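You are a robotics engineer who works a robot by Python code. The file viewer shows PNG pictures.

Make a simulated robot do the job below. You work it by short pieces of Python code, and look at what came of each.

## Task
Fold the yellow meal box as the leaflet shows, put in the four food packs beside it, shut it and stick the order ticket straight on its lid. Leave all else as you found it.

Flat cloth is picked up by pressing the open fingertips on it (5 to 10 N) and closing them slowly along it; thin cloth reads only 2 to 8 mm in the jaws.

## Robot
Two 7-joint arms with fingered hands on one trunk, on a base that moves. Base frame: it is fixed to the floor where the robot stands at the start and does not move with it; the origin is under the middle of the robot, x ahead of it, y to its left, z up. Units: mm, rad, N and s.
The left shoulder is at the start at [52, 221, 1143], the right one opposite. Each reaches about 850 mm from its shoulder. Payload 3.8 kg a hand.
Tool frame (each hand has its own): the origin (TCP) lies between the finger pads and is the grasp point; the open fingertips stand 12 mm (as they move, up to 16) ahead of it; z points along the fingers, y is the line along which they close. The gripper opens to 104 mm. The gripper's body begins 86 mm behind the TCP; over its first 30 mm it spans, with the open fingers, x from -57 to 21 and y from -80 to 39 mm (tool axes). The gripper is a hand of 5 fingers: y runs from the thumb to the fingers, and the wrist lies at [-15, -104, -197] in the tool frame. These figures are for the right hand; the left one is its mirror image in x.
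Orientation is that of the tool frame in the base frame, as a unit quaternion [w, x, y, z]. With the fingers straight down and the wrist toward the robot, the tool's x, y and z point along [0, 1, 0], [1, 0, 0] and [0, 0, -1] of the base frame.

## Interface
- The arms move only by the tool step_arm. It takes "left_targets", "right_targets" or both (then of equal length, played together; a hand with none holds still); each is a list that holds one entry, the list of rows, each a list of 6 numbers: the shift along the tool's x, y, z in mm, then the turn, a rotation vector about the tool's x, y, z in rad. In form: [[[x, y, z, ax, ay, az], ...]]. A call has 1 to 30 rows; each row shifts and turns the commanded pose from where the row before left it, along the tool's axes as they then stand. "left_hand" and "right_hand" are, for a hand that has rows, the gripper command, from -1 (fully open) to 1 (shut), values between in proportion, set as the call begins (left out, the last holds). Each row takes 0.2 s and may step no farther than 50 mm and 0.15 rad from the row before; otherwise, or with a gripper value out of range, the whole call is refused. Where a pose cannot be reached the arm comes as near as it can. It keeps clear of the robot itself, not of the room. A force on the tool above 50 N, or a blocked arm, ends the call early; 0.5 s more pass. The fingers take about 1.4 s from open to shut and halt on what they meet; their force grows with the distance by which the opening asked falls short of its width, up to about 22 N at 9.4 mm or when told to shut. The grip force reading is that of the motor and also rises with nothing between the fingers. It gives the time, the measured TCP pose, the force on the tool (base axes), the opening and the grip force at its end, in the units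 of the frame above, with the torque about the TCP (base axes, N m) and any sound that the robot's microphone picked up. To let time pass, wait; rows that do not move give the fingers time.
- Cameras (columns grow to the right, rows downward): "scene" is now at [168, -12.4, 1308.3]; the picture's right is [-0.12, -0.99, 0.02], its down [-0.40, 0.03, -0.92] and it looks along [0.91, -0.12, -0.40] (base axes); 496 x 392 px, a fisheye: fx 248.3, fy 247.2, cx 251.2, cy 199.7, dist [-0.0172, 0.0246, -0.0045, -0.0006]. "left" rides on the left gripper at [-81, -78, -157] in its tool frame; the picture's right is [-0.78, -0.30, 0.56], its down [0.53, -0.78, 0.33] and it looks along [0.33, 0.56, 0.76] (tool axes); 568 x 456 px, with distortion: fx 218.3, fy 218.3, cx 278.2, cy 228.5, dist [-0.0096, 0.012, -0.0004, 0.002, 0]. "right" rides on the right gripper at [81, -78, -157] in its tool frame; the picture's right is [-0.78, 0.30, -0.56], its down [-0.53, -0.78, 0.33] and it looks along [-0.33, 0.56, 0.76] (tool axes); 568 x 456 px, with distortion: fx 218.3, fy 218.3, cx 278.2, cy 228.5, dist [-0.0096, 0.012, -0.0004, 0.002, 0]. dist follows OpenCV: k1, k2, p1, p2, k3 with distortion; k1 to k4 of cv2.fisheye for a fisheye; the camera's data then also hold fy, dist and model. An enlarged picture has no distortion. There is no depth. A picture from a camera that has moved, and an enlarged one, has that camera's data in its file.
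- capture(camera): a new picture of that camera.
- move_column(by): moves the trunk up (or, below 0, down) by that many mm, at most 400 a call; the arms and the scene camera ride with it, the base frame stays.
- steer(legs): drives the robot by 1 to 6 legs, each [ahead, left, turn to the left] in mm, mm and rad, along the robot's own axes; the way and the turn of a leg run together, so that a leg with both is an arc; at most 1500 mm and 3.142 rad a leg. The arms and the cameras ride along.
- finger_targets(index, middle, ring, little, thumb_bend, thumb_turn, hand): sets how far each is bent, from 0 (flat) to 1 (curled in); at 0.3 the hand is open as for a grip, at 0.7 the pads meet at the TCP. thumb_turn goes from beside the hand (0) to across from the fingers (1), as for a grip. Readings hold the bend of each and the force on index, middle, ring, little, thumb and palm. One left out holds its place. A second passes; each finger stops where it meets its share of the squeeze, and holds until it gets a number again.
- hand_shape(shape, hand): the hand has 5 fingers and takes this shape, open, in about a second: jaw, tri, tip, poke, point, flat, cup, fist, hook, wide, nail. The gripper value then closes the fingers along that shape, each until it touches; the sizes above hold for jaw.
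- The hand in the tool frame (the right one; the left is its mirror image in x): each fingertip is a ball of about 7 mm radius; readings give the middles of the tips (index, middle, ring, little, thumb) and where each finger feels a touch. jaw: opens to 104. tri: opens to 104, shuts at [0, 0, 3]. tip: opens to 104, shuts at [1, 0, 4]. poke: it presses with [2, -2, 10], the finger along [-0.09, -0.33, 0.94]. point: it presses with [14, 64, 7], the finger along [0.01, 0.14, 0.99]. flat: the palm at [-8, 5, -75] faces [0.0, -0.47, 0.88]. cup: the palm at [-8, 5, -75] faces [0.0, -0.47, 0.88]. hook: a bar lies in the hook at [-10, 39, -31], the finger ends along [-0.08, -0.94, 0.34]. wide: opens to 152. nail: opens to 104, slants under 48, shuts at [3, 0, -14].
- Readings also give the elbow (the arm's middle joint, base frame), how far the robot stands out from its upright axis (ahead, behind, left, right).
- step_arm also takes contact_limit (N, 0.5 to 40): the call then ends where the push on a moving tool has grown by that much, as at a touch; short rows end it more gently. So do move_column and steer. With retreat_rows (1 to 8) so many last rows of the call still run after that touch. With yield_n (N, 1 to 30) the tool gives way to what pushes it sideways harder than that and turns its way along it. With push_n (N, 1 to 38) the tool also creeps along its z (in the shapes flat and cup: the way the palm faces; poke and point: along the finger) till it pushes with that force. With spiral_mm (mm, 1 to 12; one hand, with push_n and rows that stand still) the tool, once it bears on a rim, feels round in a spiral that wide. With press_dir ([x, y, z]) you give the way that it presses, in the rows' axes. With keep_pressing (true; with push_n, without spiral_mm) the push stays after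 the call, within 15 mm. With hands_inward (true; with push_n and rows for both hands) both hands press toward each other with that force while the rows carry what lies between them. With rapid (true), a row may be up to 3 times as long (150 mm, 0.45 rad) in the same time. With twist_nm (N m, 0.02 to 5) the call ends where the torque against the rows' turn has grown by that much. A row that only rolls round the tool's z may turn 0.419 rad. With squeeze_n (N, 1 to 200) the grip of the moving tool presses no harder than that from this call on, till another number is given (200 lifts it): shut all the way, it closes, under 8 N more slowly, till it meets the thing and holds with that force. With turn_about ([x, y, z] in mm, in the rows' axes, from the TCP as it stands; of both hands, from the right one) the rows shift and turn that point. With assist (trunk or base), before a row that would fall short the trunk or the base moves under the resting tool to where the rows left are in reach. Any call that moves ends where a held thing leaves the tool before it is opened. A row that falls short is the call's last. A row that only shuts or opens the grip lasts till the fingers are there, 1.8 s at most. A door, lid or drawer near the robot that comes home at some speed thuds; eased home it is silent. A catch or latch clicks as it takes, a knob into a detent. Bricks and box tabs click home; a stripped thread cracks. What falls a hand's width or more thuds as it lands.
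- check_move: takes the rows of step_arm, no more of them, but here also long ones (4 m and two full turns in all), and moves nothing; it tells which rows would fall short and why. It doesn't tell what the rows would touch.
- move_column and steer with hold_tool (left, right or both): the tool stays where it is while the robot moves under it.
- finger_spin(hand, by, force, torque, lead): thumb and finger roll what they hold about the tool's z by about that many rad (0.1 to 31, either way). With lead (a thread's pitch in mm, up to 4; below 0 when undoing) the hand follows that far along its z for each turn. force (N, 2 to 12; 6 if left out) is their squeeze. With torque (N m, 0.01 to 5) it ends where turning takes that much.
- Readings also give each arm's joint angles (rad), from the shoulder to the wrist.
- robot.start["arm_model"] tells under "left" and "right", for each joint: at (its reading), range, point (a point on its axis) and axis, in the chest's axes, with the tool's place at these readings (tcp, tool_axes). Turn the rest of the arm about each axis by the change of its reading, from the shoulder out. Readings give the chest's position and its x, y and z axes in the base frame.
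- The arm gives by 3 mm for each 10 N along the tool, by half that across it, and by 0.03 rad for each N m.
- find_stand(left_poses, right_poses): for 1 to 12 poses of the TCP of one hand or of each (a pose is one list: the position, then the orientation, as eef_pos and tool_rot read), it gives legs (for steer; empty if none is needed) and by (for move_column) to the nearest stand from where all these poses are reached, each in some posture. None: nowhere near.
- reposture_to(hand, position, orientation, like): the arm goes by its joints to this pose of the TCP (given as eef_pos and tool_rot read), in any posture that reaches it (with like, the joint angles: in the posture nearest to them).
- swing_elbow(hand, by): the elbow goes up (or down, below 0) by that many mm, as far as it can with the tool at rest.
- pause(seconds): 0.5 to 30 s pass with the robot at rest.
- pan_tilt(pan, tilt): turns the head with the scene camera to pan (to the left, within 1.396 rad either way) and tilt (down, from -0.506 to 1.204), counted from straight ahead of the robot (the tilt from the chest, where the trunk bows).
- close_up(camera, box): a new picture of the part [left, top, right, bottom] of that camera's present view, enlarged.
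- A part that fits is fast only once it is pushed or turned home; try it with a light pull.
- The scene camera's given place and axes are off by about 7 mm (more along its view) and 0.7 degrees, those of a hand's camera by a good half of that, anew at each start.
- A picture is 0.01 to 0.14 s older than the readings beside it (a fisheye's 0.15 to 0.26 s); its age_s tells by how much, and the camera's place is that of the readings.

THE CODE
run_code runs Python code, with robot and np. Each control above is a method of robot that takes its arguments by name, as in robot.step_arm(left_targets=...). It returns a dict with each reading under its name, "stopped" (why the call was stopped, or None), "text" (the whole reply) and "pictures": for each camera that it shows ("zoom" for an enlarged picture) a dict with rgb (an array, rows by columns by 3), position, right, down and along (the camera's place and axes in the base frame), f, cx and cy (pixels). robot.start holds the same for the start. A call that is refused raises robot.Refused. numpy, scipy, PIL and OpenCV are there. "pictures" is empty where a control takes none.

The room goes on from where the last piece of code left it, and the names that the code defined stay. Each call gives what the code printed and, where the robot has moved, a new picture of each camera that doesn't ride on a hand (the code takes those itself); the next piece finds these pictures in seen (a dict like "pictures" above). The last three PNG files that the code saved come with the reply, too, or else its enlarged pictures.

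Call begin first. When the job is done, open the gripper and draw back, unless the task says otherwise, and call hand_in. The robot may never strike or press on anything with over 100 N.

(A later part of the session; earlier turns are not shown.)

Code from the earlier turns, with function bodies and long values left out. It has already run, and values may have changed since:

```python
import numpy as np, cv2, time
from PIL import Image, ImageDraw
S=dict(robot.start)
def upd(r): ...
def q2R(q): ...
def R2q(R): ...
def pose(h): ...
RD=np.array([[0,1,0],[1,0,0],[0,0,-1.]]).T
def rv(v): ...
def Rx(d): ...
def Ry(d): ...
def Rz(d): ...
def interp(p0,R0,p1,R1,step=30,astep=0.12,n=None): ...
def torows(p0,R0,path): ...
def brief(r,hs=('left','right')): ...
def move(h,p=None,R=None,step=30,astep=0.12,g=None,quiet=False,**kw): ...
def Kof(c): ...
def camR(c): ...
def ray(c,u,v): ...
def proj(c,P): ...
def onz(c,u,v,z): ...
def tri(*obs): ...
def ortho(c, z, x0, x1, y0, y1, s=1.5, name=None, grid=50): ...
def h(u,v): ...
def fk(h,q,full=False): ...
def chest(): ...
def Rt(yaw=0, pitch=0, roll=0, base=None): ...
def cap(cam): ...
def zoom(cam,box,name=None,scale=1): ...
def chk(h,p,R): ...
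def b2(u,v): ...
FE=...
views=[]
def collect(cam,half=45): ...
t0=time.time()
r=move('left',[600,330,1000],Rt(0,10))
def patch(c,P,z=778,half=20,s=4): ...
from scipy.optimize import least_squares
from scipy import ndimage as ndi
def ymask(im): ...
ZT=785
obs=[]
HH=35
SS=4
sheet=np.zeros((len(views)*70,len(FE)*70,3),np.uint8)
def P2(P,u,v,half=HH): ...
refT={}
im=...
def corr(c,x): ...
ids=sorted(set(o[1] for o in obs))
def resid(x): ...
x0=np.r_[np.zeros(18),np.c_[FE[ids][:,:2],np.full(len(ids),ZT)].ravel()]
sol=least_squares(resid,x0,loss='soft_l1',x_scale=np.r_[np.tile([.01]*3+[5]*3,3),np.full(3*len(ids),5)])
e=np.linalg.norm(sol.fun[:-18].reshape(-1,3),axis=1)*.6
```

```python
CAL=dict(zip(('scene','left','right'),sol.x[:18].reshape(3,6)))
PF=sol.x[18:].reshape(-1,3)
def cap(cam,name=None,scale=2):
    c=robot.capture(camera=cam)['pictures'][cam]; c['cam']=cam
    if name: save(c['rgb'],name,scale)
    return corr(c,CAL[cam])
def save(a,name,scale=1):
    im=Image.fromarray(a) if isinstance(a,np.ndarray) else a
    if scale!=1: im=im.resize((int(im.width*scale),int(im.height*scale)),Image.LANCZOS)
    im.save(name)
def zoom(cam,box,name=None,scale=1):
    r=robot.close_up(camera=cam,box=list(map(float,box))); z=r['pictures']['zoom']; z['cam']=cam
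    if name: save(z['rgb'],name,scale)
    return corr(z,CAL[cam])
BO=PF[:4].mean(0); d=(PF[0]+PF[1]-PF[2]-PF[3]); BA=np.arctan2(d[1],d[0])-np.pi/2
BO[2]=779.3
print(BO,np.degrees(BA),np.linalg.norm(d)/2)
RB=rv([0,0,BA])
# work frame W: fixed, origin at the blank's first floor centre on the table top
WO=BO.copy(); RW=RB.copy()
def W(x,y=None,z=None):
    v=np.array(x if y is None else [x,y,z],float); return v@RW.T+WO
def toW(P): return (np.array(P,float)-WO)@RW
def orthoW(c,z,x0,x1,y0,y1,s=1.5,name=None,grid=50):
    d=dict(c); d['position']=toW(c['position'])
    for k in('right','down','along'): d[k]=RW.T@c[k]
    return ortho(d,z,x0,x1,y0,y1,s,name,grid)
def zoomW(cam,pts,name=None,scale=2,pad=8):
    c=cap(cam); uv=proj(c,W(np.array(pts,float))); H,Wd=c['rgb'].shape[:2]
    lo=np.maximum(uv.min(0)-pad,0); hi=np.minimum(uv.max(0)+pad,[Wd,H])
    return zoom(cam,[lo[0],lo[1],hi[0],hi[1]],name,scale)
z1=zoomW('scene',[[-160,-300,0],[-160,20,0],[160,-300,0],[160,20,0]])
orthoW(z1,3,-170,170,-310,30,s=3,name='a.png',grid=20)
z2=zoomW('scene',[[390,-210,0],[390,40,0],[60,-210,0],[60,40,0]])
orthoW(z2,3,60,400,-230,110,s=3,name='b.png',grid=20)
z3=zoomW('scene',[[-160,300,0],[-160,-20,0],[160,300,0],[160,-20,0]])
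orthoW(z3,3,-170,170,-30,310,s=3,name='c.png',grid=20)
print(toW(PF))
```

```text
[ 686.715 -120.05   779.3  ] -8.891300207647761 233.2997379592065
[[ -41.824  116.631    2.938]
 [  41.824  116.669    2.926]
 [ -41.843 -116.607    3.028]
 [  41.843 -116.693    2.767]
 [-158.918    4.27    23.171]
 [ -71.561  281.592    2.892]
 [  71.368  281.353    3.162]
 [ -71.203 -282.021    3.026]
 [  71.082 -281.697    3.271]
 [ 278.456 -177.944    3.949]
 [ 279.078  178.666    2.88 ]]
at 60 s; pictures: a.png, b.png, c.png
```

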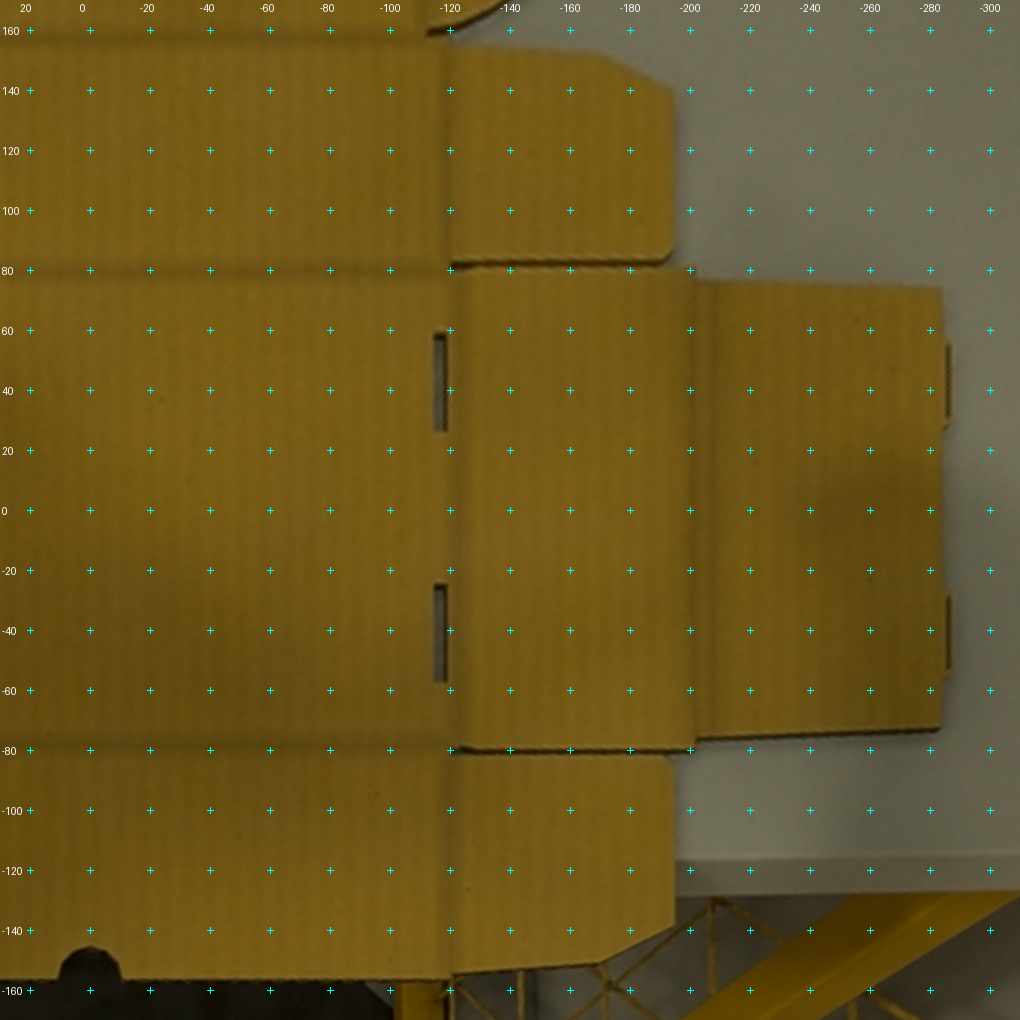

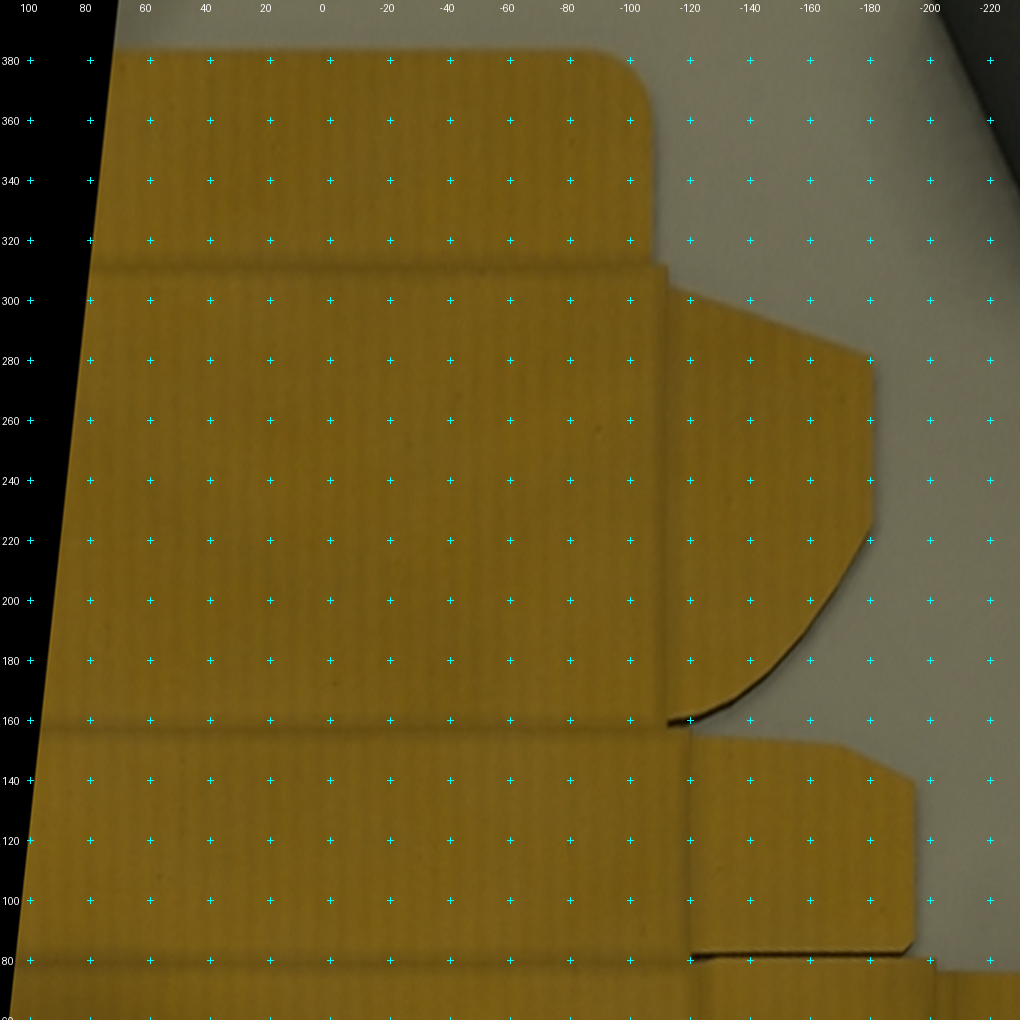

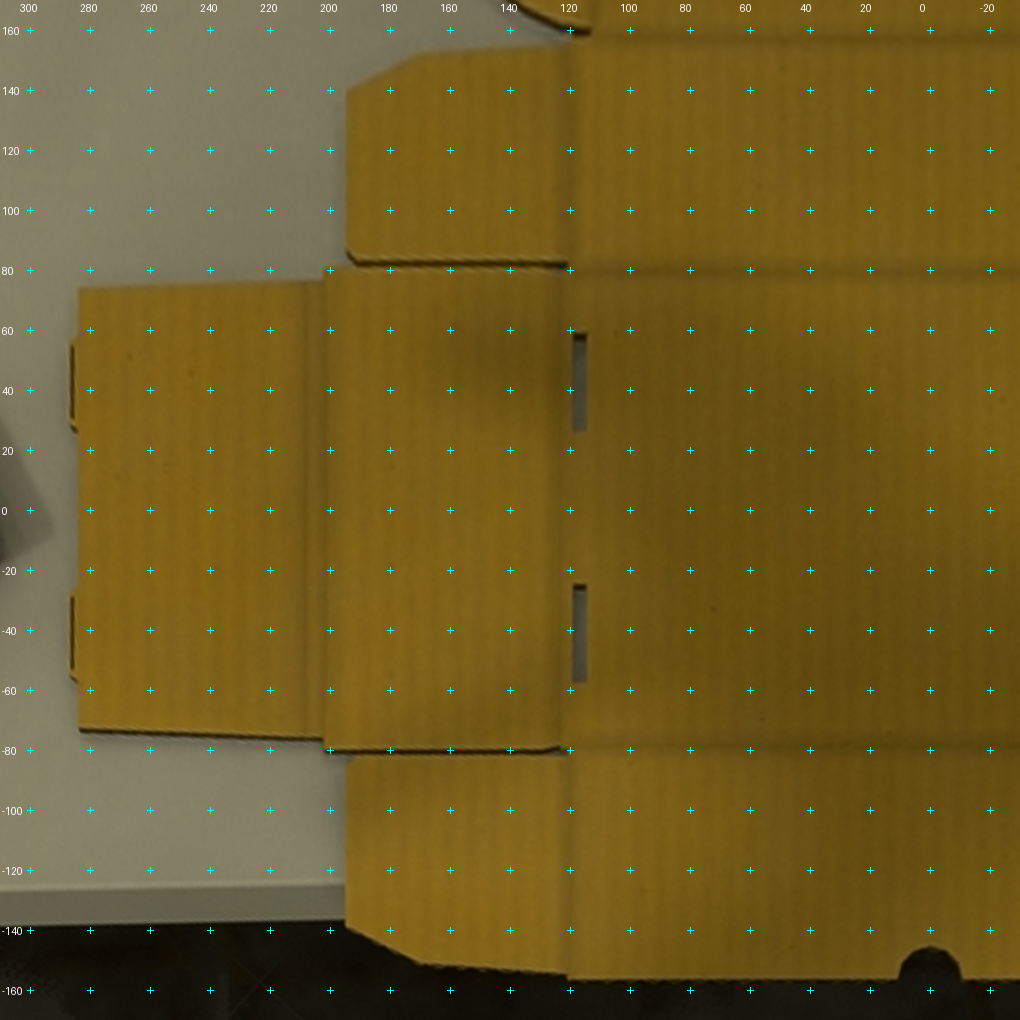

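```python
def tail(r):
    keys=set(r.keys())
    return [l for l in r['text'].split('\n') if l.split(':')[0] not in keys]
def poseW(h):
    p,R=pose(h); return toW(p),RW.T@R
def RtW(yaw=0,pitch=0,roll=0): return Rz(yaw)@Rx(roll)@Ry(-pitch)@RD
def tipsW(h):
    p,R=poseW(h); return np.array(S[h+'_fingertips'])@R.T+p
def brief(r,hs=('left','right')):
    s='t=%.1f stopped=%s %s'%(r['time'],r['stopped'],tail(r))
    for h in hs:
        p,R=poseW(h)
        s+='\n %s pW=%s z=%s y=%s F=%s w=%s ff=%s'%(h,p.round(1),R[:,2].round(2),R[:,1].round(2),(RW.T@np.array(S[h+'_contact_force'])).round(1),S.get(h+'_width'),S.get(h+'_finger forces'))
    print(s)
def mv(h,p=None,R=None,**kw):
    return move(h,None if p is None else W(p),None if R is None else RW@R,**kw)
def chkW(h,p,R): return chk(h,W(p),RW@R)
print(poseW('left')[0],poseW('right')[0],toW(S['chest position']))
upd(robot.pan_tilt(pan=-0.2,tilt=0.55))
r=mv('right',[-20,60,260],RtW(80,0))
ims=[]
for sh in ['jaw','point','poke','flat','nail','hook']:
    r=upd(robot.hand_shape(shape=sh,hand='right')); print(sh,S['right_fingertips'],S['right_bend'])
    p,R=poseW('right')
    z=zoomW('scene',[p+R@np.array(v) for v in [(0,130,30),(0,-130,30),(0,130,-200),(0,-130,-200)]],pad=0)
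    ims.append(z)
save(np.vstack([np.hstack([i['rgb'] for i in ims[:3]]),np.hstack([i['rgb'] for i in ims[3:]])]),'a.png')
```

```text
[-128.586  389.659  193.2  ] [ -97.25  -197.554  221.3  ] [-519.437  120.211  369.4  ]
t=64.1 stopped=None []
 right pW=[-21.   58.4 259.4] z=[ 0.   -0.01 -1.  ] y=[ 0.17  0.99 -0.01] F=[0.1 1.  0.4] w=103.9 ff=[0.1, 0.0, 0.1, 0.0, 0.0, 0.0]
jaw [[5.9, 57.6, 2.2], [-11.3, 58.7, 4.9], [-27.8, 58.8, 0.0], [-42.9, 57.3, -19.1], [-0.4, -59.2, 2.0]] [0.3, 0.3, 0.3, 0.3, 0.3, 0.97]
point [[14.2, 66.1, -1.6], [-10.0, -7.9, -52.8], [-25.1, -11.3, -57.1], [-37.8, -9.4, -60.6], [18.9, 34.1, -27.2]] [0.26, 0.96, 0.96, 0.95, 0.96, 0.56]
poke [[1.7, 0.6, 3.2], [-8.9, -2.9, -41.9], [-24.3, -5.2, -52.6], [-37.0, -7.8, -57.4], [14.7, -0.1, -36.9]] [0.7, 0.9, 0.93, 0.93, 1.0, 0.89]
flat [[11.4, 92.7, -20.0], [-11.2, 102.8, -15.3], [-34.6, 91.0, -17.3], [-55.8, 66.6, -27.3], [43.3, 54.7, -47.4]] [0.02, 0.03, 0.06, 0.15, 0.74, 0.25]
nail [[-0.8, 58.3, 2.1], [-9.4, -2.9, -41.8], [-25.0, -7.2, -48.4], [-37.4, -7.8, -56.0], [8.8, -51.4, 3.9]] [0.3, 0.9, 0.91, 0.92, 0.33, 0.9]
hook [[8.3, 35.0, -15.0], [-10.6, 41.2, -7.5], [-28.5, 32.2, -15.0], [-46.9, 24.7, -29.1], [48.1, 49.5, -41.8]] [0.57, 0.48, 0.56, 0.62, 0.33, 0.16]
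at 72 s; pictures: scene, a.png
```

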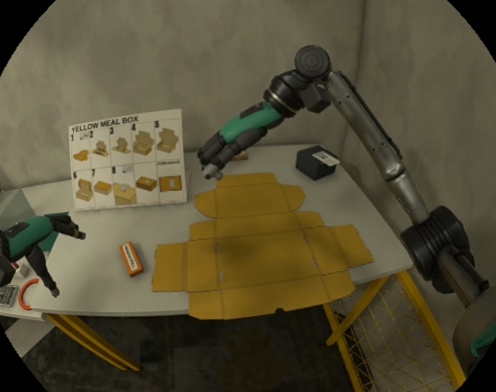

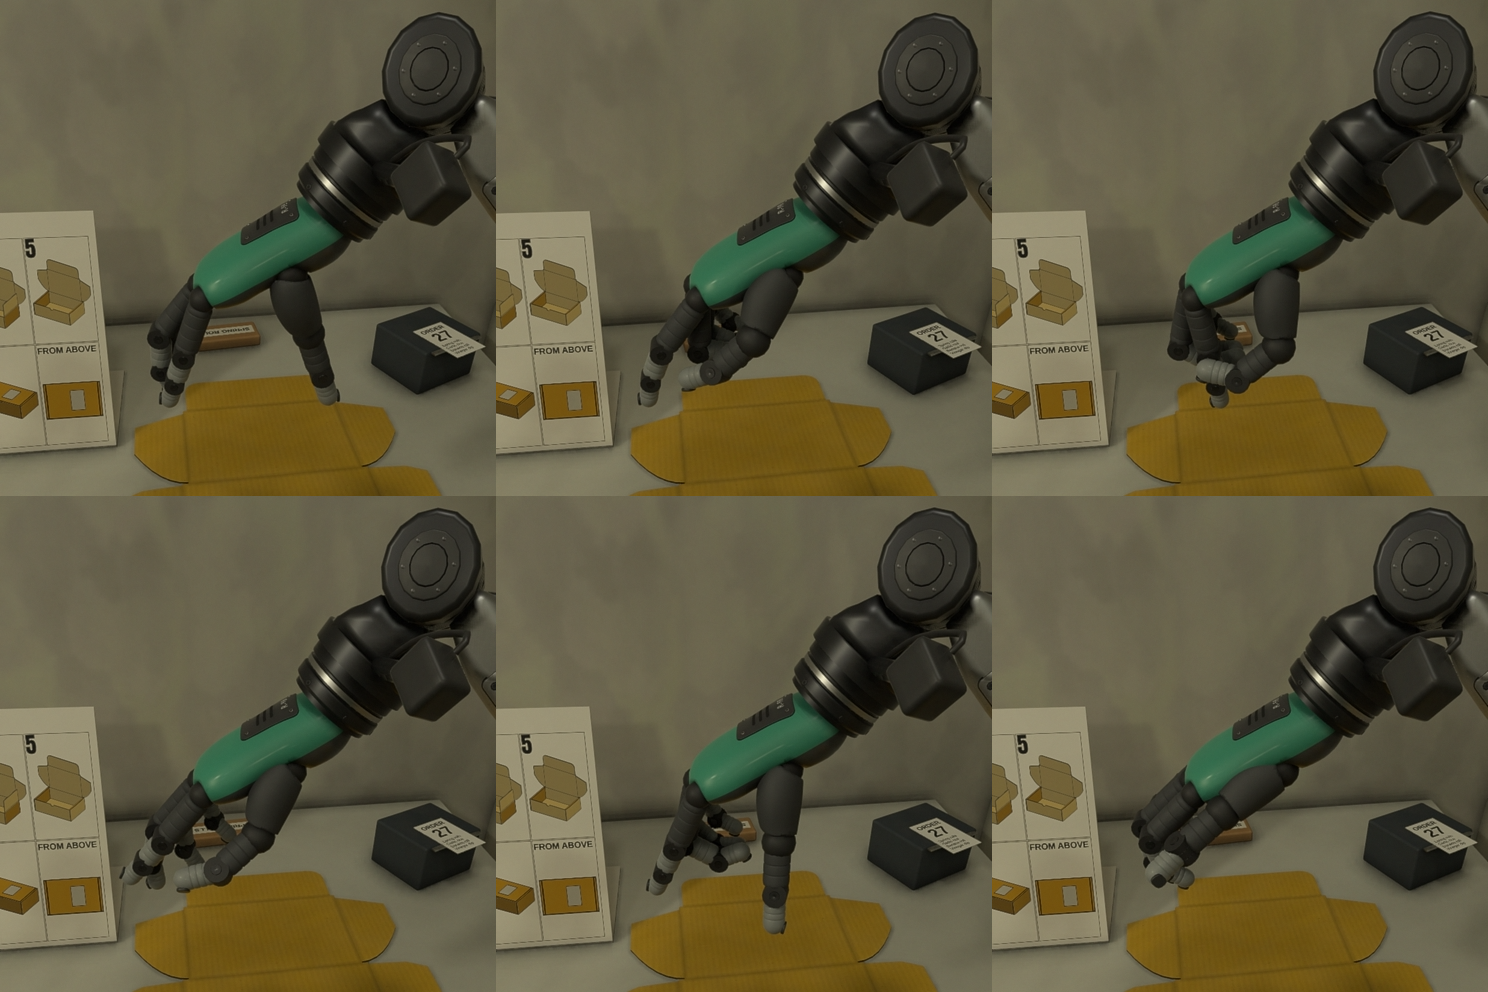

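```python
def sideview(c,h,x=8,s=2.2):
    p,R=pose(h); d=dict(c)
    M=np.array([R@[0,0,-1],R@[0,1,0],R@[1,0,0]])  # up=-z, left=+y
    d['position']=M@(c['position']-p)
    for k in('right','down','along'): d[k]=M@c[k]
    return np.array(ortho(d,x,-25,210,-130,120,s=s,grid=25))
save(np.vstack([np.hstack([sideview(i,'right') for i in ims[:2]]),np.hstack([sideview(i,'right') for i in [ims[3],ims[4]]])]),'a.png')
upd(robot.hand_shape(shape='jaw',hand='right'))
FT={}
for b in [0,0.1,0.2,0.3,0.4,0.5,0.6]:
    r=upd(robot.finger_targets(hand='right',index=b,middle=b,ring=b,little=b,thumb_bend=b,thumb_turn=1)); print(b,S['right_fingertips'],S['right_bend'])
for tb,tt in [(0,0.5),(0,0),(0.3,0),(0.6,0)]:
    r=upd(robot.finger_targets(hand='right',index=0.3,middle=0.3,ring=0.3,little=0.3,thumb_bend=tb,thumb_turn=tt)); print(tb,tt,S['right_fingertips'][4],S['right_bend'])
```

```text
0 [[8.5, 67.0, -1.2], [-10.5, 97.2, -11.3], [-33.3, 96.1, -23.0], [-47.2, 60.5, -20.6], [2.0, -78.6, -7.8]] [0.23, 0.07, 0.01, 0.25, 0.0, 0.99]
0.1 [[9.6, 72.5, -4.0], [-11.3, 92.8, -7.5], [-31.4, 86.7, -12.7], [-48.8, 67.8, -26.2], [0.6, -75.7, -6.3]] [0.19, 0.1, 0.1, 0.12, 0.07, 0.99]
0.2 [[7.7, 73.3, -4.5], [-11.4, 76.1, -0.6], [-29.3, 74.0, -5.8], [-46.2, 63.9, -23.0], [-0.1, -67.1, -2.2]] [0.2, 0.2, 0.2, 0.2, 0.15, 0.99]
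0.3 [[5.8, 57.3, 2.8], [-11.9, 58.4, 4.2], [-26.9, 60.3, 0.1], [-42.8, 57.1, -18.6], [0.4, -58.9, 0.5]] [0.32, 0.3, 0.3, 0.3, 0.35, 0.97]
0.4 [[6.7, 57.6, 2.7], [-12.0, 46.1, 4.6], [-27.1, 46.7, -0.2], [-41.7, 47.5, -13.6], [1.2, -47.0, 3.1]] [0.32, 0.4, 0.4, 0.4, 0.38, 0.98]
0.5 [[6.3, 39.2, 5.9], [-10.6, 33.2, 3.6], [-27.0, 34.4, 1.2], [-43.5, 36.8, -13.0], [0.3, -33.5, 3.3]] [0.44, 0.5, 0.5, 0.49, 0.47, 1.0]
0.6 [[6.4, 20.1, 3.7], [-11.7, 19.8, 3.4], [-26.0, 21.2, 1.3], [-43.0, 22.2, -12.3], [1.2, -20.9, 2.2]] [0.6, 0.6, 0.59, 0.6, 0.58, 1.0]
0 0.5 [31.5, -78.8, -11.2] [0.39, 0.31, 0.31, 0.42, 0.02, 0.75]
0 0 [76.2, -70.6, -35.3] [0.31, 0.3, 0.3, 0.31, 0.02, 0.44]
0.3 0 [105.2, -34.3, -66.9] [0.31, 0.3, 0.3, 0.29, 0.29, 0.11]
0.6 0 [99.0, 0.8, -70.5] [0.31, 0.3, 0.3, 0.3, 0.37, 0.12]
at 86 s; pictures: scene, a.png
```

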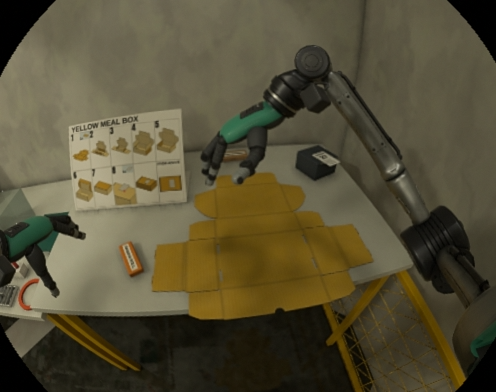

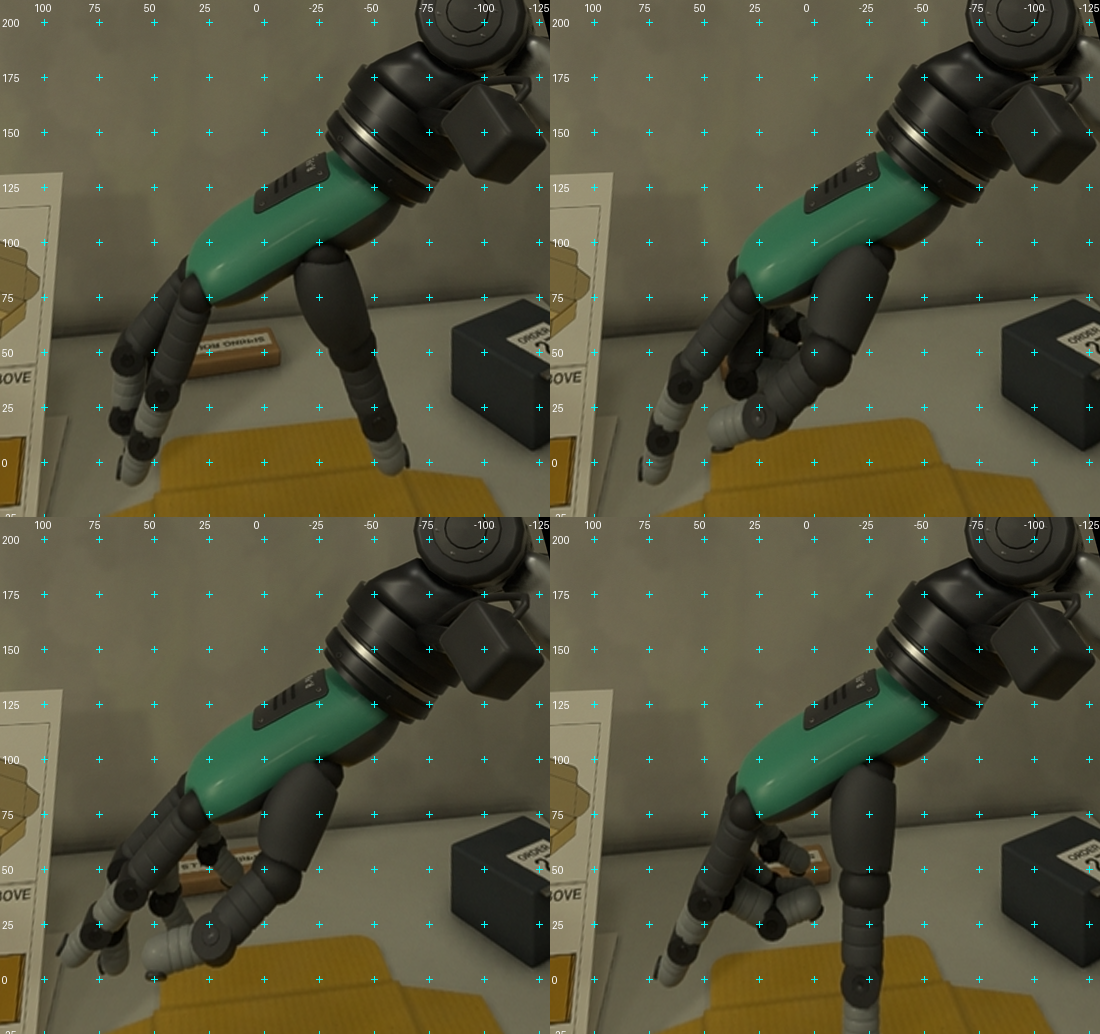

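```python
upd(robot.hand_shape(shape='jaw',hand='right'))
zw=zoom('scene',[20,80,400,320])
orthoW(zw,0,-160,640,-450,700,s=0.95,name='a.png')
for p,R in [([150,-60,250],RtW(55,30)),([200,-120,250],RtW(60,30)),([220,-200,300],RtW(10,40)),([260,-150,280],RtW(40,45))]: print(p,chkW('right',p,R)[:300])
```

```text
[150, -60, 250] every row is in reach
right fingertips at the last pose, as now bent (base frame): [[858.0, -161.0, 1057.0], [870.0, -172.0, 1056.0], [882.0, -185.0, 1060.0], [883.0, -205.0, 1071.0], [786.0, -234.0, 998.0]]
[200, -120, 250] every row is in reach
right fingertips at the last pose, as now bent (base frame): [[894.0, -225.0, 1057.0], [908.0, -236.0, 1056.0], [920.0, -247.0, 1060.0], [923.0, -267.0, 1071.0], [829.0, -304.0, 998.0]]
[220, -200, 300] every row is in reach
right fingertips at the last pose, as now bent (base frame): [[920.0, -346.0, 1115.0], [921.0, -363.0, 1114.0], [919.0, -380.0, 1118.0], [904.0, -395.0, 1127.0], [829.0, -346.0, 1040.0]]
[260, -150, 280] every row is in reach
right fingertips at the last pose, as now bent (base frame): [[955.0, -282.0, 1099.0], [964.0, -296.0, 1098.0], [971.0, -311.0, 1102.0], [965.0, -333.0, 1110.0], [882.0, -324.0, 1016.0]]
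at 87 s; pictures: scene, a.png
```

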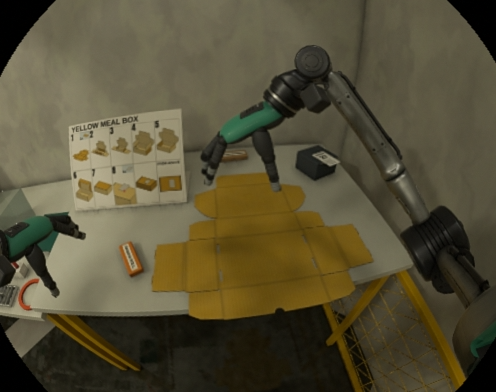

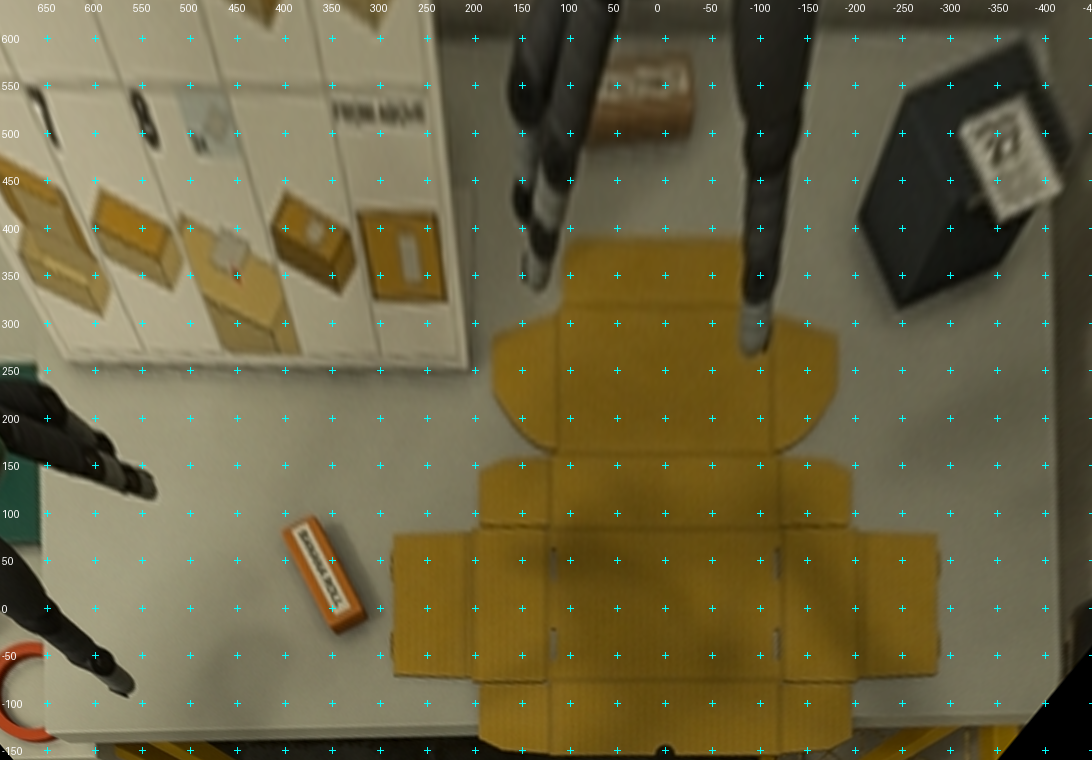

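```python
r=mv('right',[260,-150,280],RtW(40,45)); cA=cap('right','a.png')
r=mv('right',[260,-170,300],RtW(10,45)); cB=cap('right','b.png')
r=mv('right',[0,-170,220],RtW(30,15))
print(chkW('left',[-130,330,150],RtW(-95,0))[:200])
r=mv('left',[-130,330,150],RtW(-95,0)); cC=cap('left','c.png')
```

```text
t=89.8 stopped=None []
 right pW=[ 260.6 -150.8  279.3] z=[ 0.54  0.46 -0.71] y=[0.54 0.45 0.71] F=[-0.6  0.8  0.1] w=100.5 ff=[0.0, 0.0, 0.0, 0.0, 0.0, 0.0]
t=91.4 stopped=None []
 right pW=[ 259.3 -169.6  300.3] z=[ 0.7   0.12 -0.71] y=[0.7  0.12 0.71] F=[-0.4  0.1 -0.9] w=100.5 ff=[0.1, 0.1, 0.0, 0.0, 0.0, 0.0]
t=93.9 stopped=None []
 right pW=[  -0.4 -171.3  219.6] z=[ 0.23  0.13 -0.96] y=[0.83 0.48 0.26] F=[ 0.7  0.4 -0.1] w=100.5 ff=[0.1, 0.1, 0.0, 0.1, 0.1, 0.1]
every row is in reach
left fingertips at the last pose, as now bent (base frame): [[590.0, 171.0, 927.0], [607.0, 166.0, 926.0], [623.0, 161.0, 930.0], [638.0, 161.0, 949.0], [624.0, 284.0, 928.0]]
t=96.8 stopped=None []
 left pW=[-128.   331.4  150. ] z=[-0.01  0.   -1.  ] y=[-0.09 -1.   -0.  ] F=[-0.6  0.3 -0.2] w=103.8 ff=[0.0, 0.1, 0.0, 0.0, 0.0, 0.1]
at 97 s; pictures: scene, a.png, b.png, c.png
```

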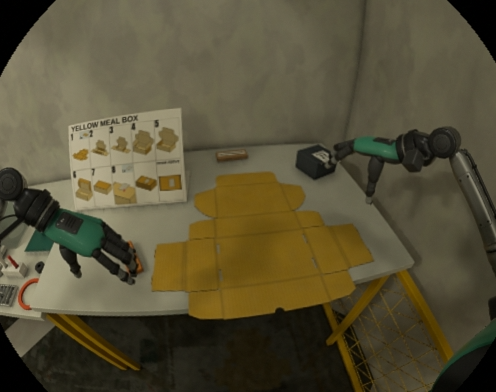

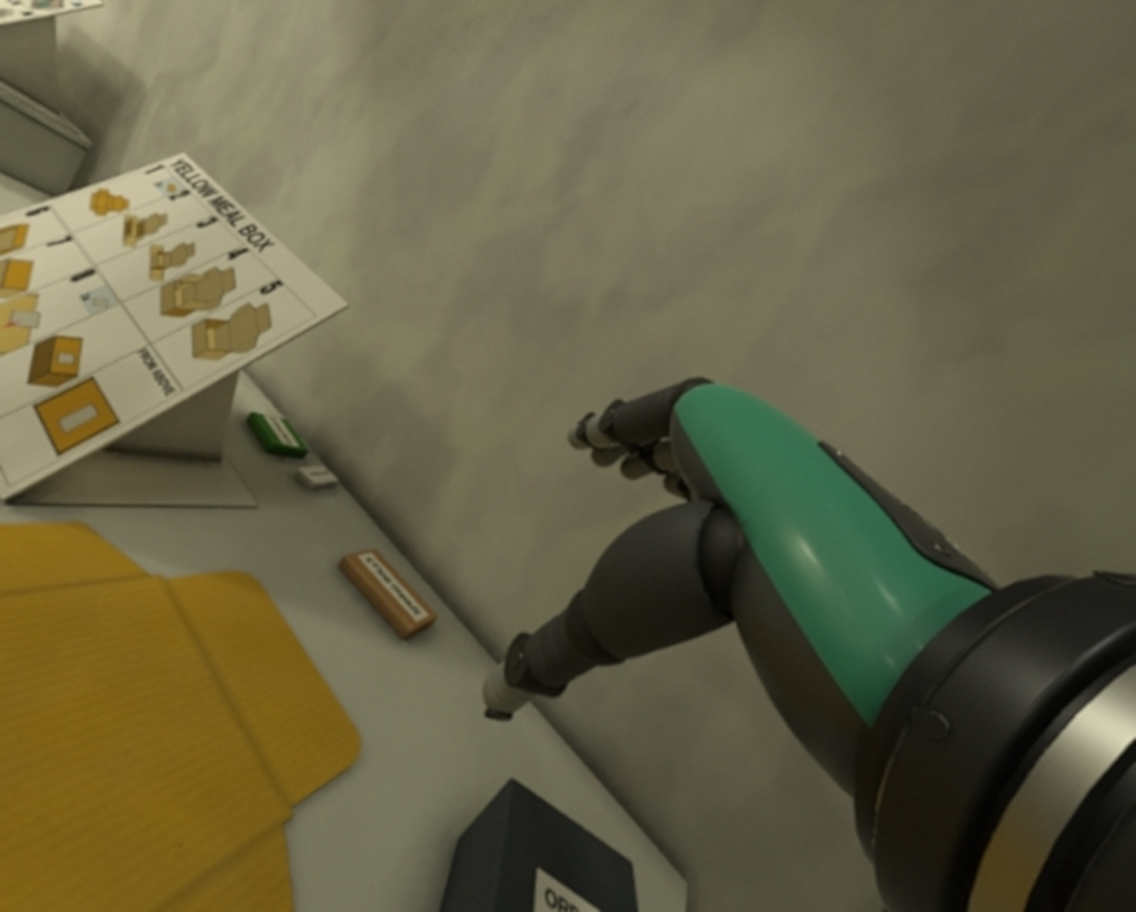

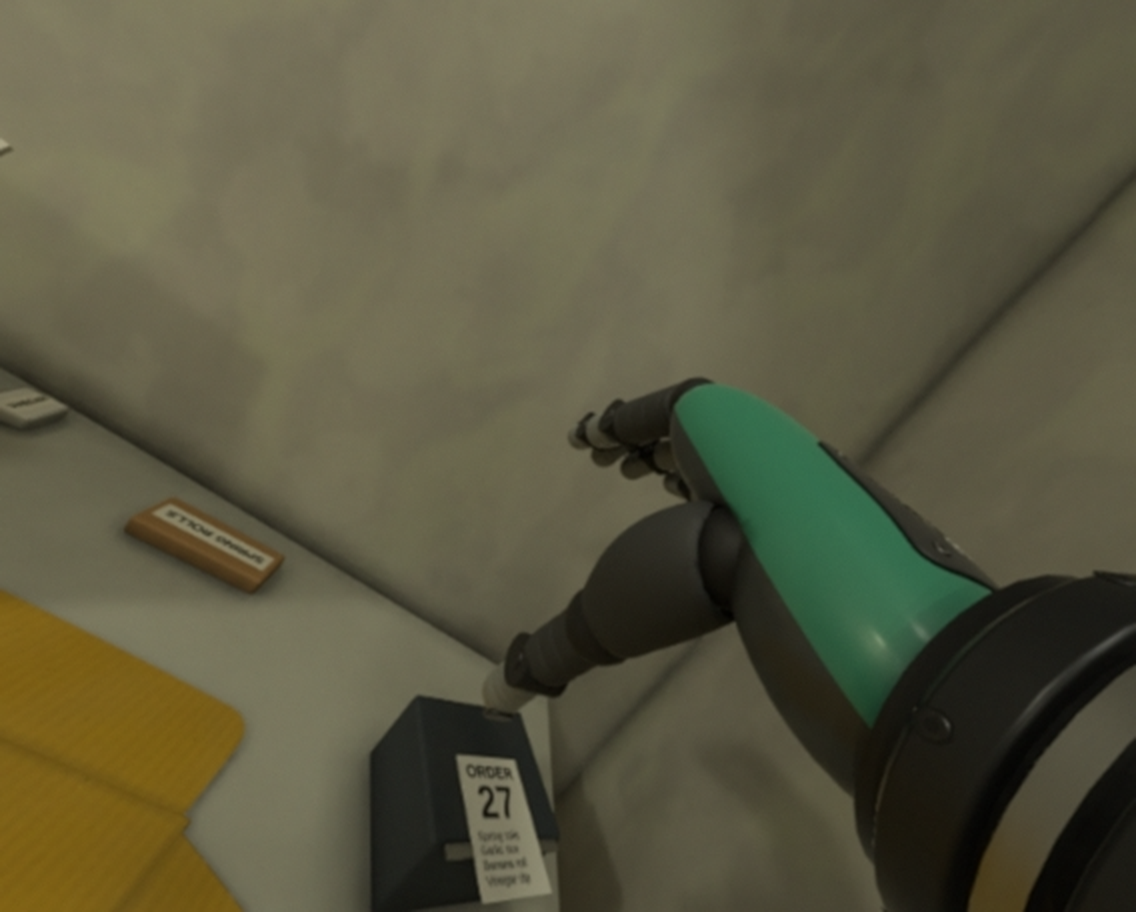

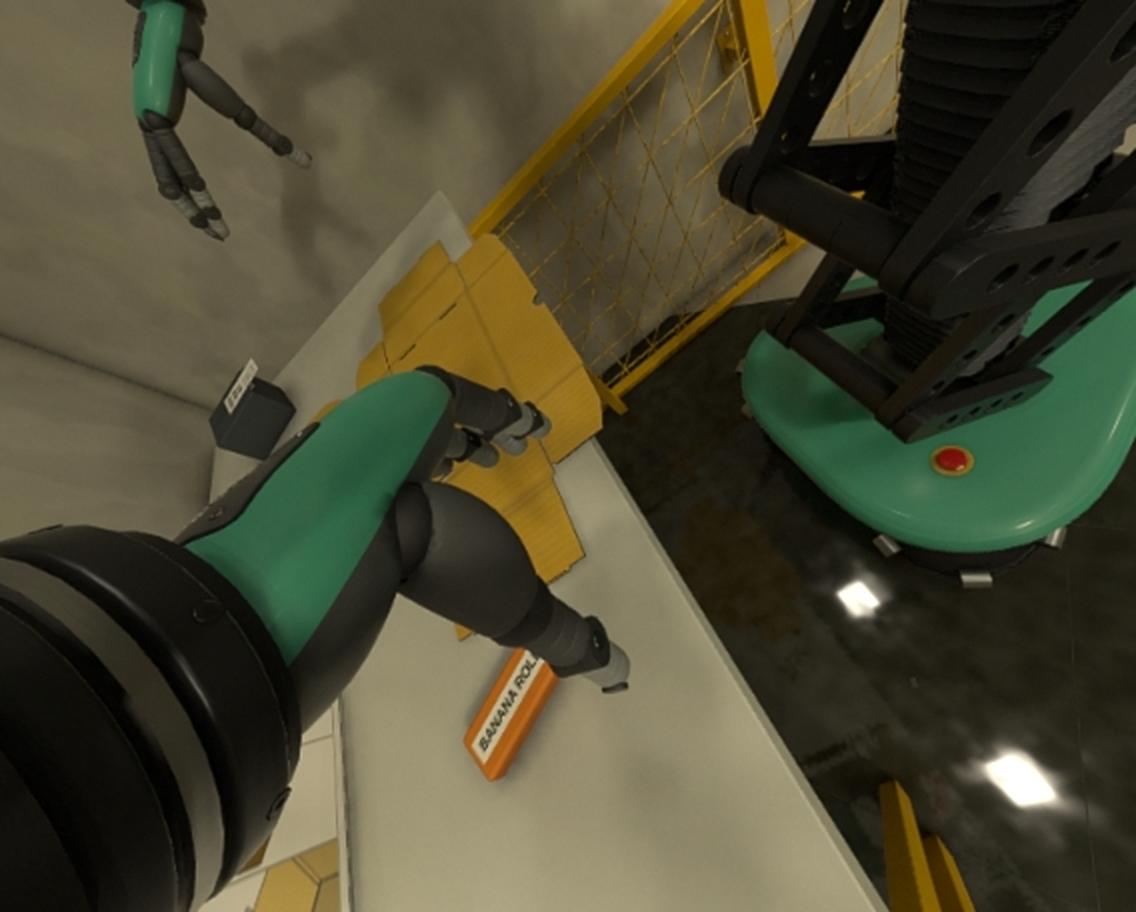

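```python
def h2(u,v): return ((u+.5)/2-.5,(v+.5)/2-.5)
def onW(c,u,v,ax,val):
    o,d=ray(c,u,v); o=toW(o); d=RW.T@d; return o+d*(val-o[ax])/d[ax]
def triW(*o):
    P,e=tri(*o); return toW(P).round(1),e
rx=S['robot x, y, heading']; print(toW([rx[0],rx[1],0]))
print('knee',onW(cC,*h2(830,228),1,119),'foot',onW(cC,*h2(845,370),1,119),'base front',onW(cC,*h2(810,480),1,119))
for n,uv in dict(green=(277,432),white=(317,474),brown=(388,588)).items(): print(n,onW(cA,*h2(*uv),2,22))
for uv in [(5,502),(257,506),(222,459),(105,450)]: print('foot',onW(cA,*h2(*uv),2,2))
print('leaf top',triW((cA,*h2(347,305)),(cB,*h2(12,147))))
print('table corner',onW(cA,*h2(687,882),2,0),onW(cA,*h2(250,380),2,0))
```

```text
[-535.072  118.574 -779.3  ]
knee [-406.358  119.     -74.48 ] foot [-410.678  119.    -354.644] base front [-318.186  119.    -711.011]
green [523.757 349.06   22.   ]
white [534.034 251.33   22.   ]
brown [501.493  33.86   22.   ]
foot [247.554 208.093   2.   ]
foot [436.787 204.283   2.   ]
foot [435.002 294.343   2.   ]
foot [324.679 290.063   2.   ]
leaf top (array([388.7, 195.8, 267. ]), [0.7, 0.7])
table corner [ 611.676 -401.818    0.   ] [587.457 552.332   0.   ]
at 97 s; pictures: none, as the robot has not moved
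```

```python
TH=3.0
def mir(P): return [(x,-y) for x,y in P]
# name:(parent, hinge point, hinge axis (positive = folds up), polygon)
PAN={'floor':(None,None,None,[(-78.5,-123.5),(78.5,-123.5),(78.5,123.5),(-78.5,123.5)]),
 'front':('floor',(-78.5,0),(0,1),[(-78.5,-120),(-156,-120),(-156,120),(-78.5,120)]),
 'back':('floor',(78.5,0),(0,-1),[(78.5,-120),(157,-120),(157,120),(78.5,120)]),
 'lid':('back',(157,0),(0,-1),[(157,-111),(311,-111),(311,111),(157,111)]),
 'tuck':('lid',(311,0),(0,-1),[(311,-108),(364,-108),(378,-102),(384,-88),(384,88),(378,102),(364,108),(311,108)])}
for s,sg in(('L',1),('R',-1)):
    f=(lambda P:P) if sg>0 else mir
    PAN['fe'+s]=('front',(0,120*sg),(sg,0),f([(-81.5,120),(-81.5,191),(-85,195),(-138,195),(-151,170),(-154,120)]))
    PAN['be'+s]=('back',(0,120*sg),(sg,0),f([(82,120),(82,191),(86,195),(139,195),(152,170),(155,120)]))
    PAN['side'+s]=('floor',(0,123.5*sg),(sg,0),f([(-80,123.5),(-80,202),(80,202),(80,123.5)]))
    PAN['strip'+s]=('side'+s,(0,202*sg),(sg,0),f([(-76,202),(-76,208.5),(76,208.5),(76,202)]))
    PAN['in'+s]=('strip'+s,(0,208.5*sg),(sg,0),f([(-76,208.5),(-73,284),(73,284),(76,208.5)]))
    PAN['dust'+s]=('lid',(0,111*sg),(sg,0),f([(159,111),(161,122),(174,145),(198,165),(224,181),(281,181),(304,112)]))
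BOX=dict(x=0.,y=0.,yaw=0.,z=0.,pitch=0.,roll=0.,**{k:0. for k in PAN if k!='floor'})
def boxT(B=None):
    B=BOX if B is None else B
    T={}; M=np.eye(4); M[:3,:3]=Rz(B['yaw'])@Ry(B['pitch'])@Rx(B['roll']); M[:3,3]=[B['x'],B['y'],B['z']]; T['floor']=M
    for k,(par,hp,ax,poly) in PAN.items():
        if par is None: continue
        R=rv(np.radians(B[k])*np.array([ax[0],ax[1],0.])); p=np.array([hp[0],hp[1],TH/2]); M=np.eye(4); M[:3,:3]=R; M[:3,3]=p-R@p
        T[k]=T[par]@M
    return T
def bpt(k,x,y,z=TH/2,B=None):
    return (boxT(B)[k]@np.array([x,y,z,1.]))[:3]
def boxpolys(B=None,z=TH/2):
    T=boxT(B); return {k:np.array([(T[k]@[x,y,z,1])[:3] for x,y in PAN[k][3]]) for k in PAN}
def overlay(c,name=None,scale=2,B=None,only=None,pts=None):
    im=Image.fromarray(c['rgb']).resize((int(c['rgb'].shape[1]*scale),int(c['rgb'].shape[0]*scale)),Image.LANCZOS); d=ImageDraw.Draw(im)
    for k,P in boxpolys(B).items():
        if only is not None and k not in only: continue
        Q=np.vstack([np.linspace(P[i],P[(i+1)%len(P)],6) for i in range(len(P))]); Q=W(Q)
        if ((Q-c['position'])@c['along']).min()<5: continue
        uv=(proj(c,Q)+.5)*scale-.5; d.line([tuple(x) for x in uv],fill=(0,255,255),width=1)
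    if pts is not None:
        for u,v in (proj(c,W(np.array(pts,float)))+.5)*scale-.5: d.ellipse([u-3,v-3,u+3,v+3],outline=(255,0,0))
    if name: im.save(name)
    return im
def goW(x,y,yaw=0,**kw):
    rx=S['robot x, y, heading']; T=W(x,y,0)[:2]-np.array(rx[:2]); a=rx[2]
    d=[float(np.cos(a)*T[0]+np.sin(a)*T[1]),float(-np.sin(a)*T[0]+np.cos(a)*T[1]),float(BA+np.radians(yaw)-a)]
    r=upd(robot.steer(legs=[d],**kw)); upd(robot.pause(seconds=0.5)); rx=S['robot x, y, heading']
    print('base',toW([rx[0],rx[1],0])[:2].round(1),round(np.degrees(rx[2]-BA),1),r['stopped'],tail(r))
r=mv('left',[-150,330,180],RtW(-40,10))
goW(-490,105)
upd(robot.pan_tilt(pan=-0.2,tilt=0.75))
z=zoomW('scene',[[-160,-300,0],[-160,300,0],[390,-300,0],[390,300,0]]); overlay(z,'a.png')
```

```text
t=99.1 stopped=None []
 left pW=[-150.9  329.6  180.8] z=[ 0.14 -0.11 -0.98] y=[ 0.76 -0.63  0.18] F=[-0.4  1.3 -0.4] w=103.8 ff=[0.0, 0.0, 0.0, 0.1, 0.0, 0.0]
base [-487.7  105.1] 0.2 None []
at 102 s; pictures: scene, a.png
```

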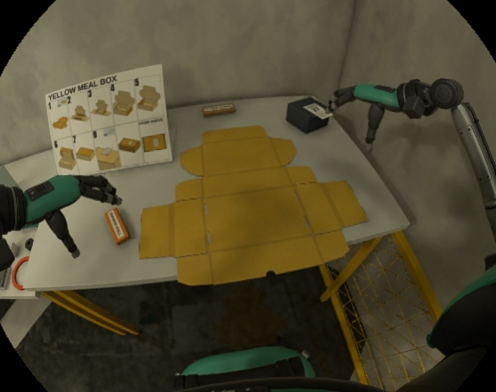

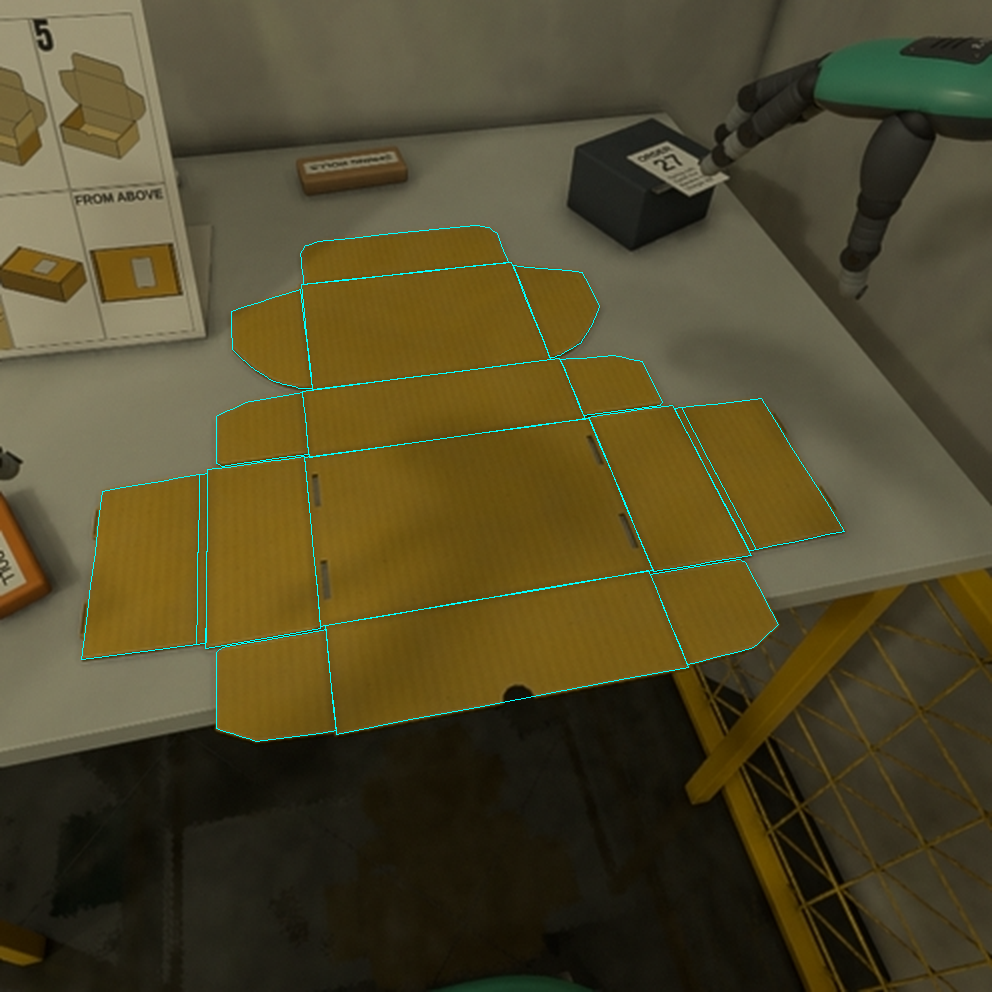

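```python
def wait(s=1.0): return upd(robot.pause(seconds=s))
def shape(h,s,w=1.0):
    r=upd(robot.hand_shape(shape=s,hand=h))
    if w: wait(w)
    print(h,s,S[h+'_fingertips']); return r
def grip(h,g,n=1,**kw):
    return upd(robot.step_arm(**{h+'_targets':[[[0]*6]*n],h+'_hand':g},**kw))
def press(h,f,n=5,keep=True,**kw):
    a=dict(push_n=f); 
    if keep: a['keep_pressing']=True
    r=upd(robot.step_arm(**{h+'_targets':[[[0]*6]*n]},**a,**kw)); brief(r,(h,)); return r
shape('left','flat',1.5)
r=mv('right',[120,-30,70],RtW(75,0),g=1)
print(S['right_fingertips'],S['right_elbow'],S['right_joint angles'])
r=mv('right',[120,-30,22],RtW(75,0),step=15)
r=mv('right',[120,-30,6],RtW(75,0),step=2,contact_limit=3)
print(tipsW('right'))
```

```text
left flat [[-10.8, 92.5, -19.5], [10.3, 106.5, -19.0], [32.1, 97.1, -23.9], [55.1, 74.2, -33.8], [-39.7, 56.0, -47.2]]
t=107.1 stopped=None []
 right pW=[119.9 -29.3  70.7] z=[-0.  0. -1.] y=[0.25 0.97 0.  ] F=[ 0.  -0.1  0.1] w=46.3 ff=[0.0, 0.0, 0.0, 0.1, 0.1, 0.0]
[[6.4, 35.0, 3.9], [-11.6, 25.4, 4.4], [-26.4, 24.3, 0.3], [-42.8, 17.0, -11.0], [-0.6, -31.1, 3.2]] [448.9, -304.3, 998.8] [1.052, 0.421, -0.621, 1.141, 1.281, -1.421, -0.963]
t=108.9 stopped=None []
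 right pW=[119.2 -29.2  22.5] z=[ 0. -0. -1.] y=[0.26 0.96 0.  ] F=[-0.1  0.1 -0.2] w=0.0 ff=[0.0, 0.0, 0.1, 0.0, 0.1, 0.0]
t=110.8 stopped=stopped in row 7 (right hand): the force on the tool changed by as much as was asked; the commanded pose now lies on the row's line, as far along as the tool got []
 right pW=[120.5 -30.5  14.8] z=[ 0. -0. -1.] y=[0.26 0.96 0.  ] F=[0.2 0.9 0.4] w=0.0 ff=[0.0, 0.1, 0.1, 0.0, 0.1, 0.1]
[[112.471 -25.569  11.567]
 [131.783 -33.774  12.946]
 [147.282 -33.57   14.907]
 [163.054 -35.628  26.471]
 [122.08  -24.478  17.305]]
at 111 s; pictures: scene
```

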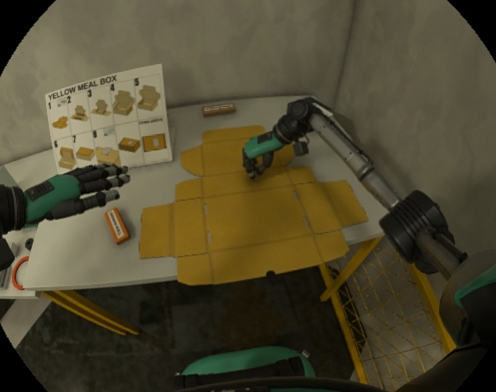

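```python
r=press('right',10,n=8); print(tipsW('right'))
def tip(h,i): return np.array(S[h+'_fingertips'][i],float)
def tcp_for(P,R,t): return np.array(P,float)-R@t
RL=RtW(-25,38); tl=tip('left',1)
for P in [(-200,50,100),(-200,50,-15),(-138,20,-15),(-66,20,160)]:
    print(P,tcp_for(P,RL,tl),chkW('left',tcp_for(P,RL,tl),RL)[:260])
```

```text
t=112.9 stopped=None []
 right pW=[120.8 -29.2  13.7] z=[ 0.  0. -1.] y=[0.26 0.97 0.  ] F=[-2.8  0.7 10.1] w=0.0 ff=[0.0, 0.0, 0.0, 0.0, 0.0, 0.0]
[[112.882 -25.776  11.806]
 [132.004 -32.456  11.795]
 [147.509 -32.166  13.697]
 [163.339 -34.156  25.195]
 [124.287 -22.63   15.514]]
(-200, 50, 100) [-269.812   71.189   19.46 ] left hand would fall short: row 1 (row 1: joint 4 at its end (1 is at the shoulder); short by 319.0 mm and 0.559 rad; no clear posture reaches the last pose from here; it does with the base -71.0 mm ahead and 71.0 to the left; it does with the tool turned by [
(-200, 50, -15) [-269.812   71.189  -95.54 ] left hand would fall short: row 1 (row 1: joint 4 at its end (1 is at the shoulder); short by 385.0 mm and 0.541 rad; no clear posture reaches the last pose from here; it does with the base -141.0 mm ahead and 141.0 to the left; it does with the tool turned by
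(-138, 20, -15) [-207.812   41.189  -95.54 ] left hand would fall short: row 1 (row 1: joint 4 at its end (1 is at the shoulder); short by 380.0 mm and 0.541 rad; the last pose is in reach with the trunk moved by -100.0 mm; with assist the robot looks for a place from which the rows are in reach)
left fi
(-66, 20, 160) [-135.812   41.189   79.46 ] left hand would fall short: row 1 (row 1: joint 4 at its end (1 is at the shoulder); short by 269.0 mm and 0.541 rad; another posture of the arm reaches the last pose; with assist the robot looks for a place from which the rows are in reach)
left fingertips at
at 113 s; pictures: scene
```

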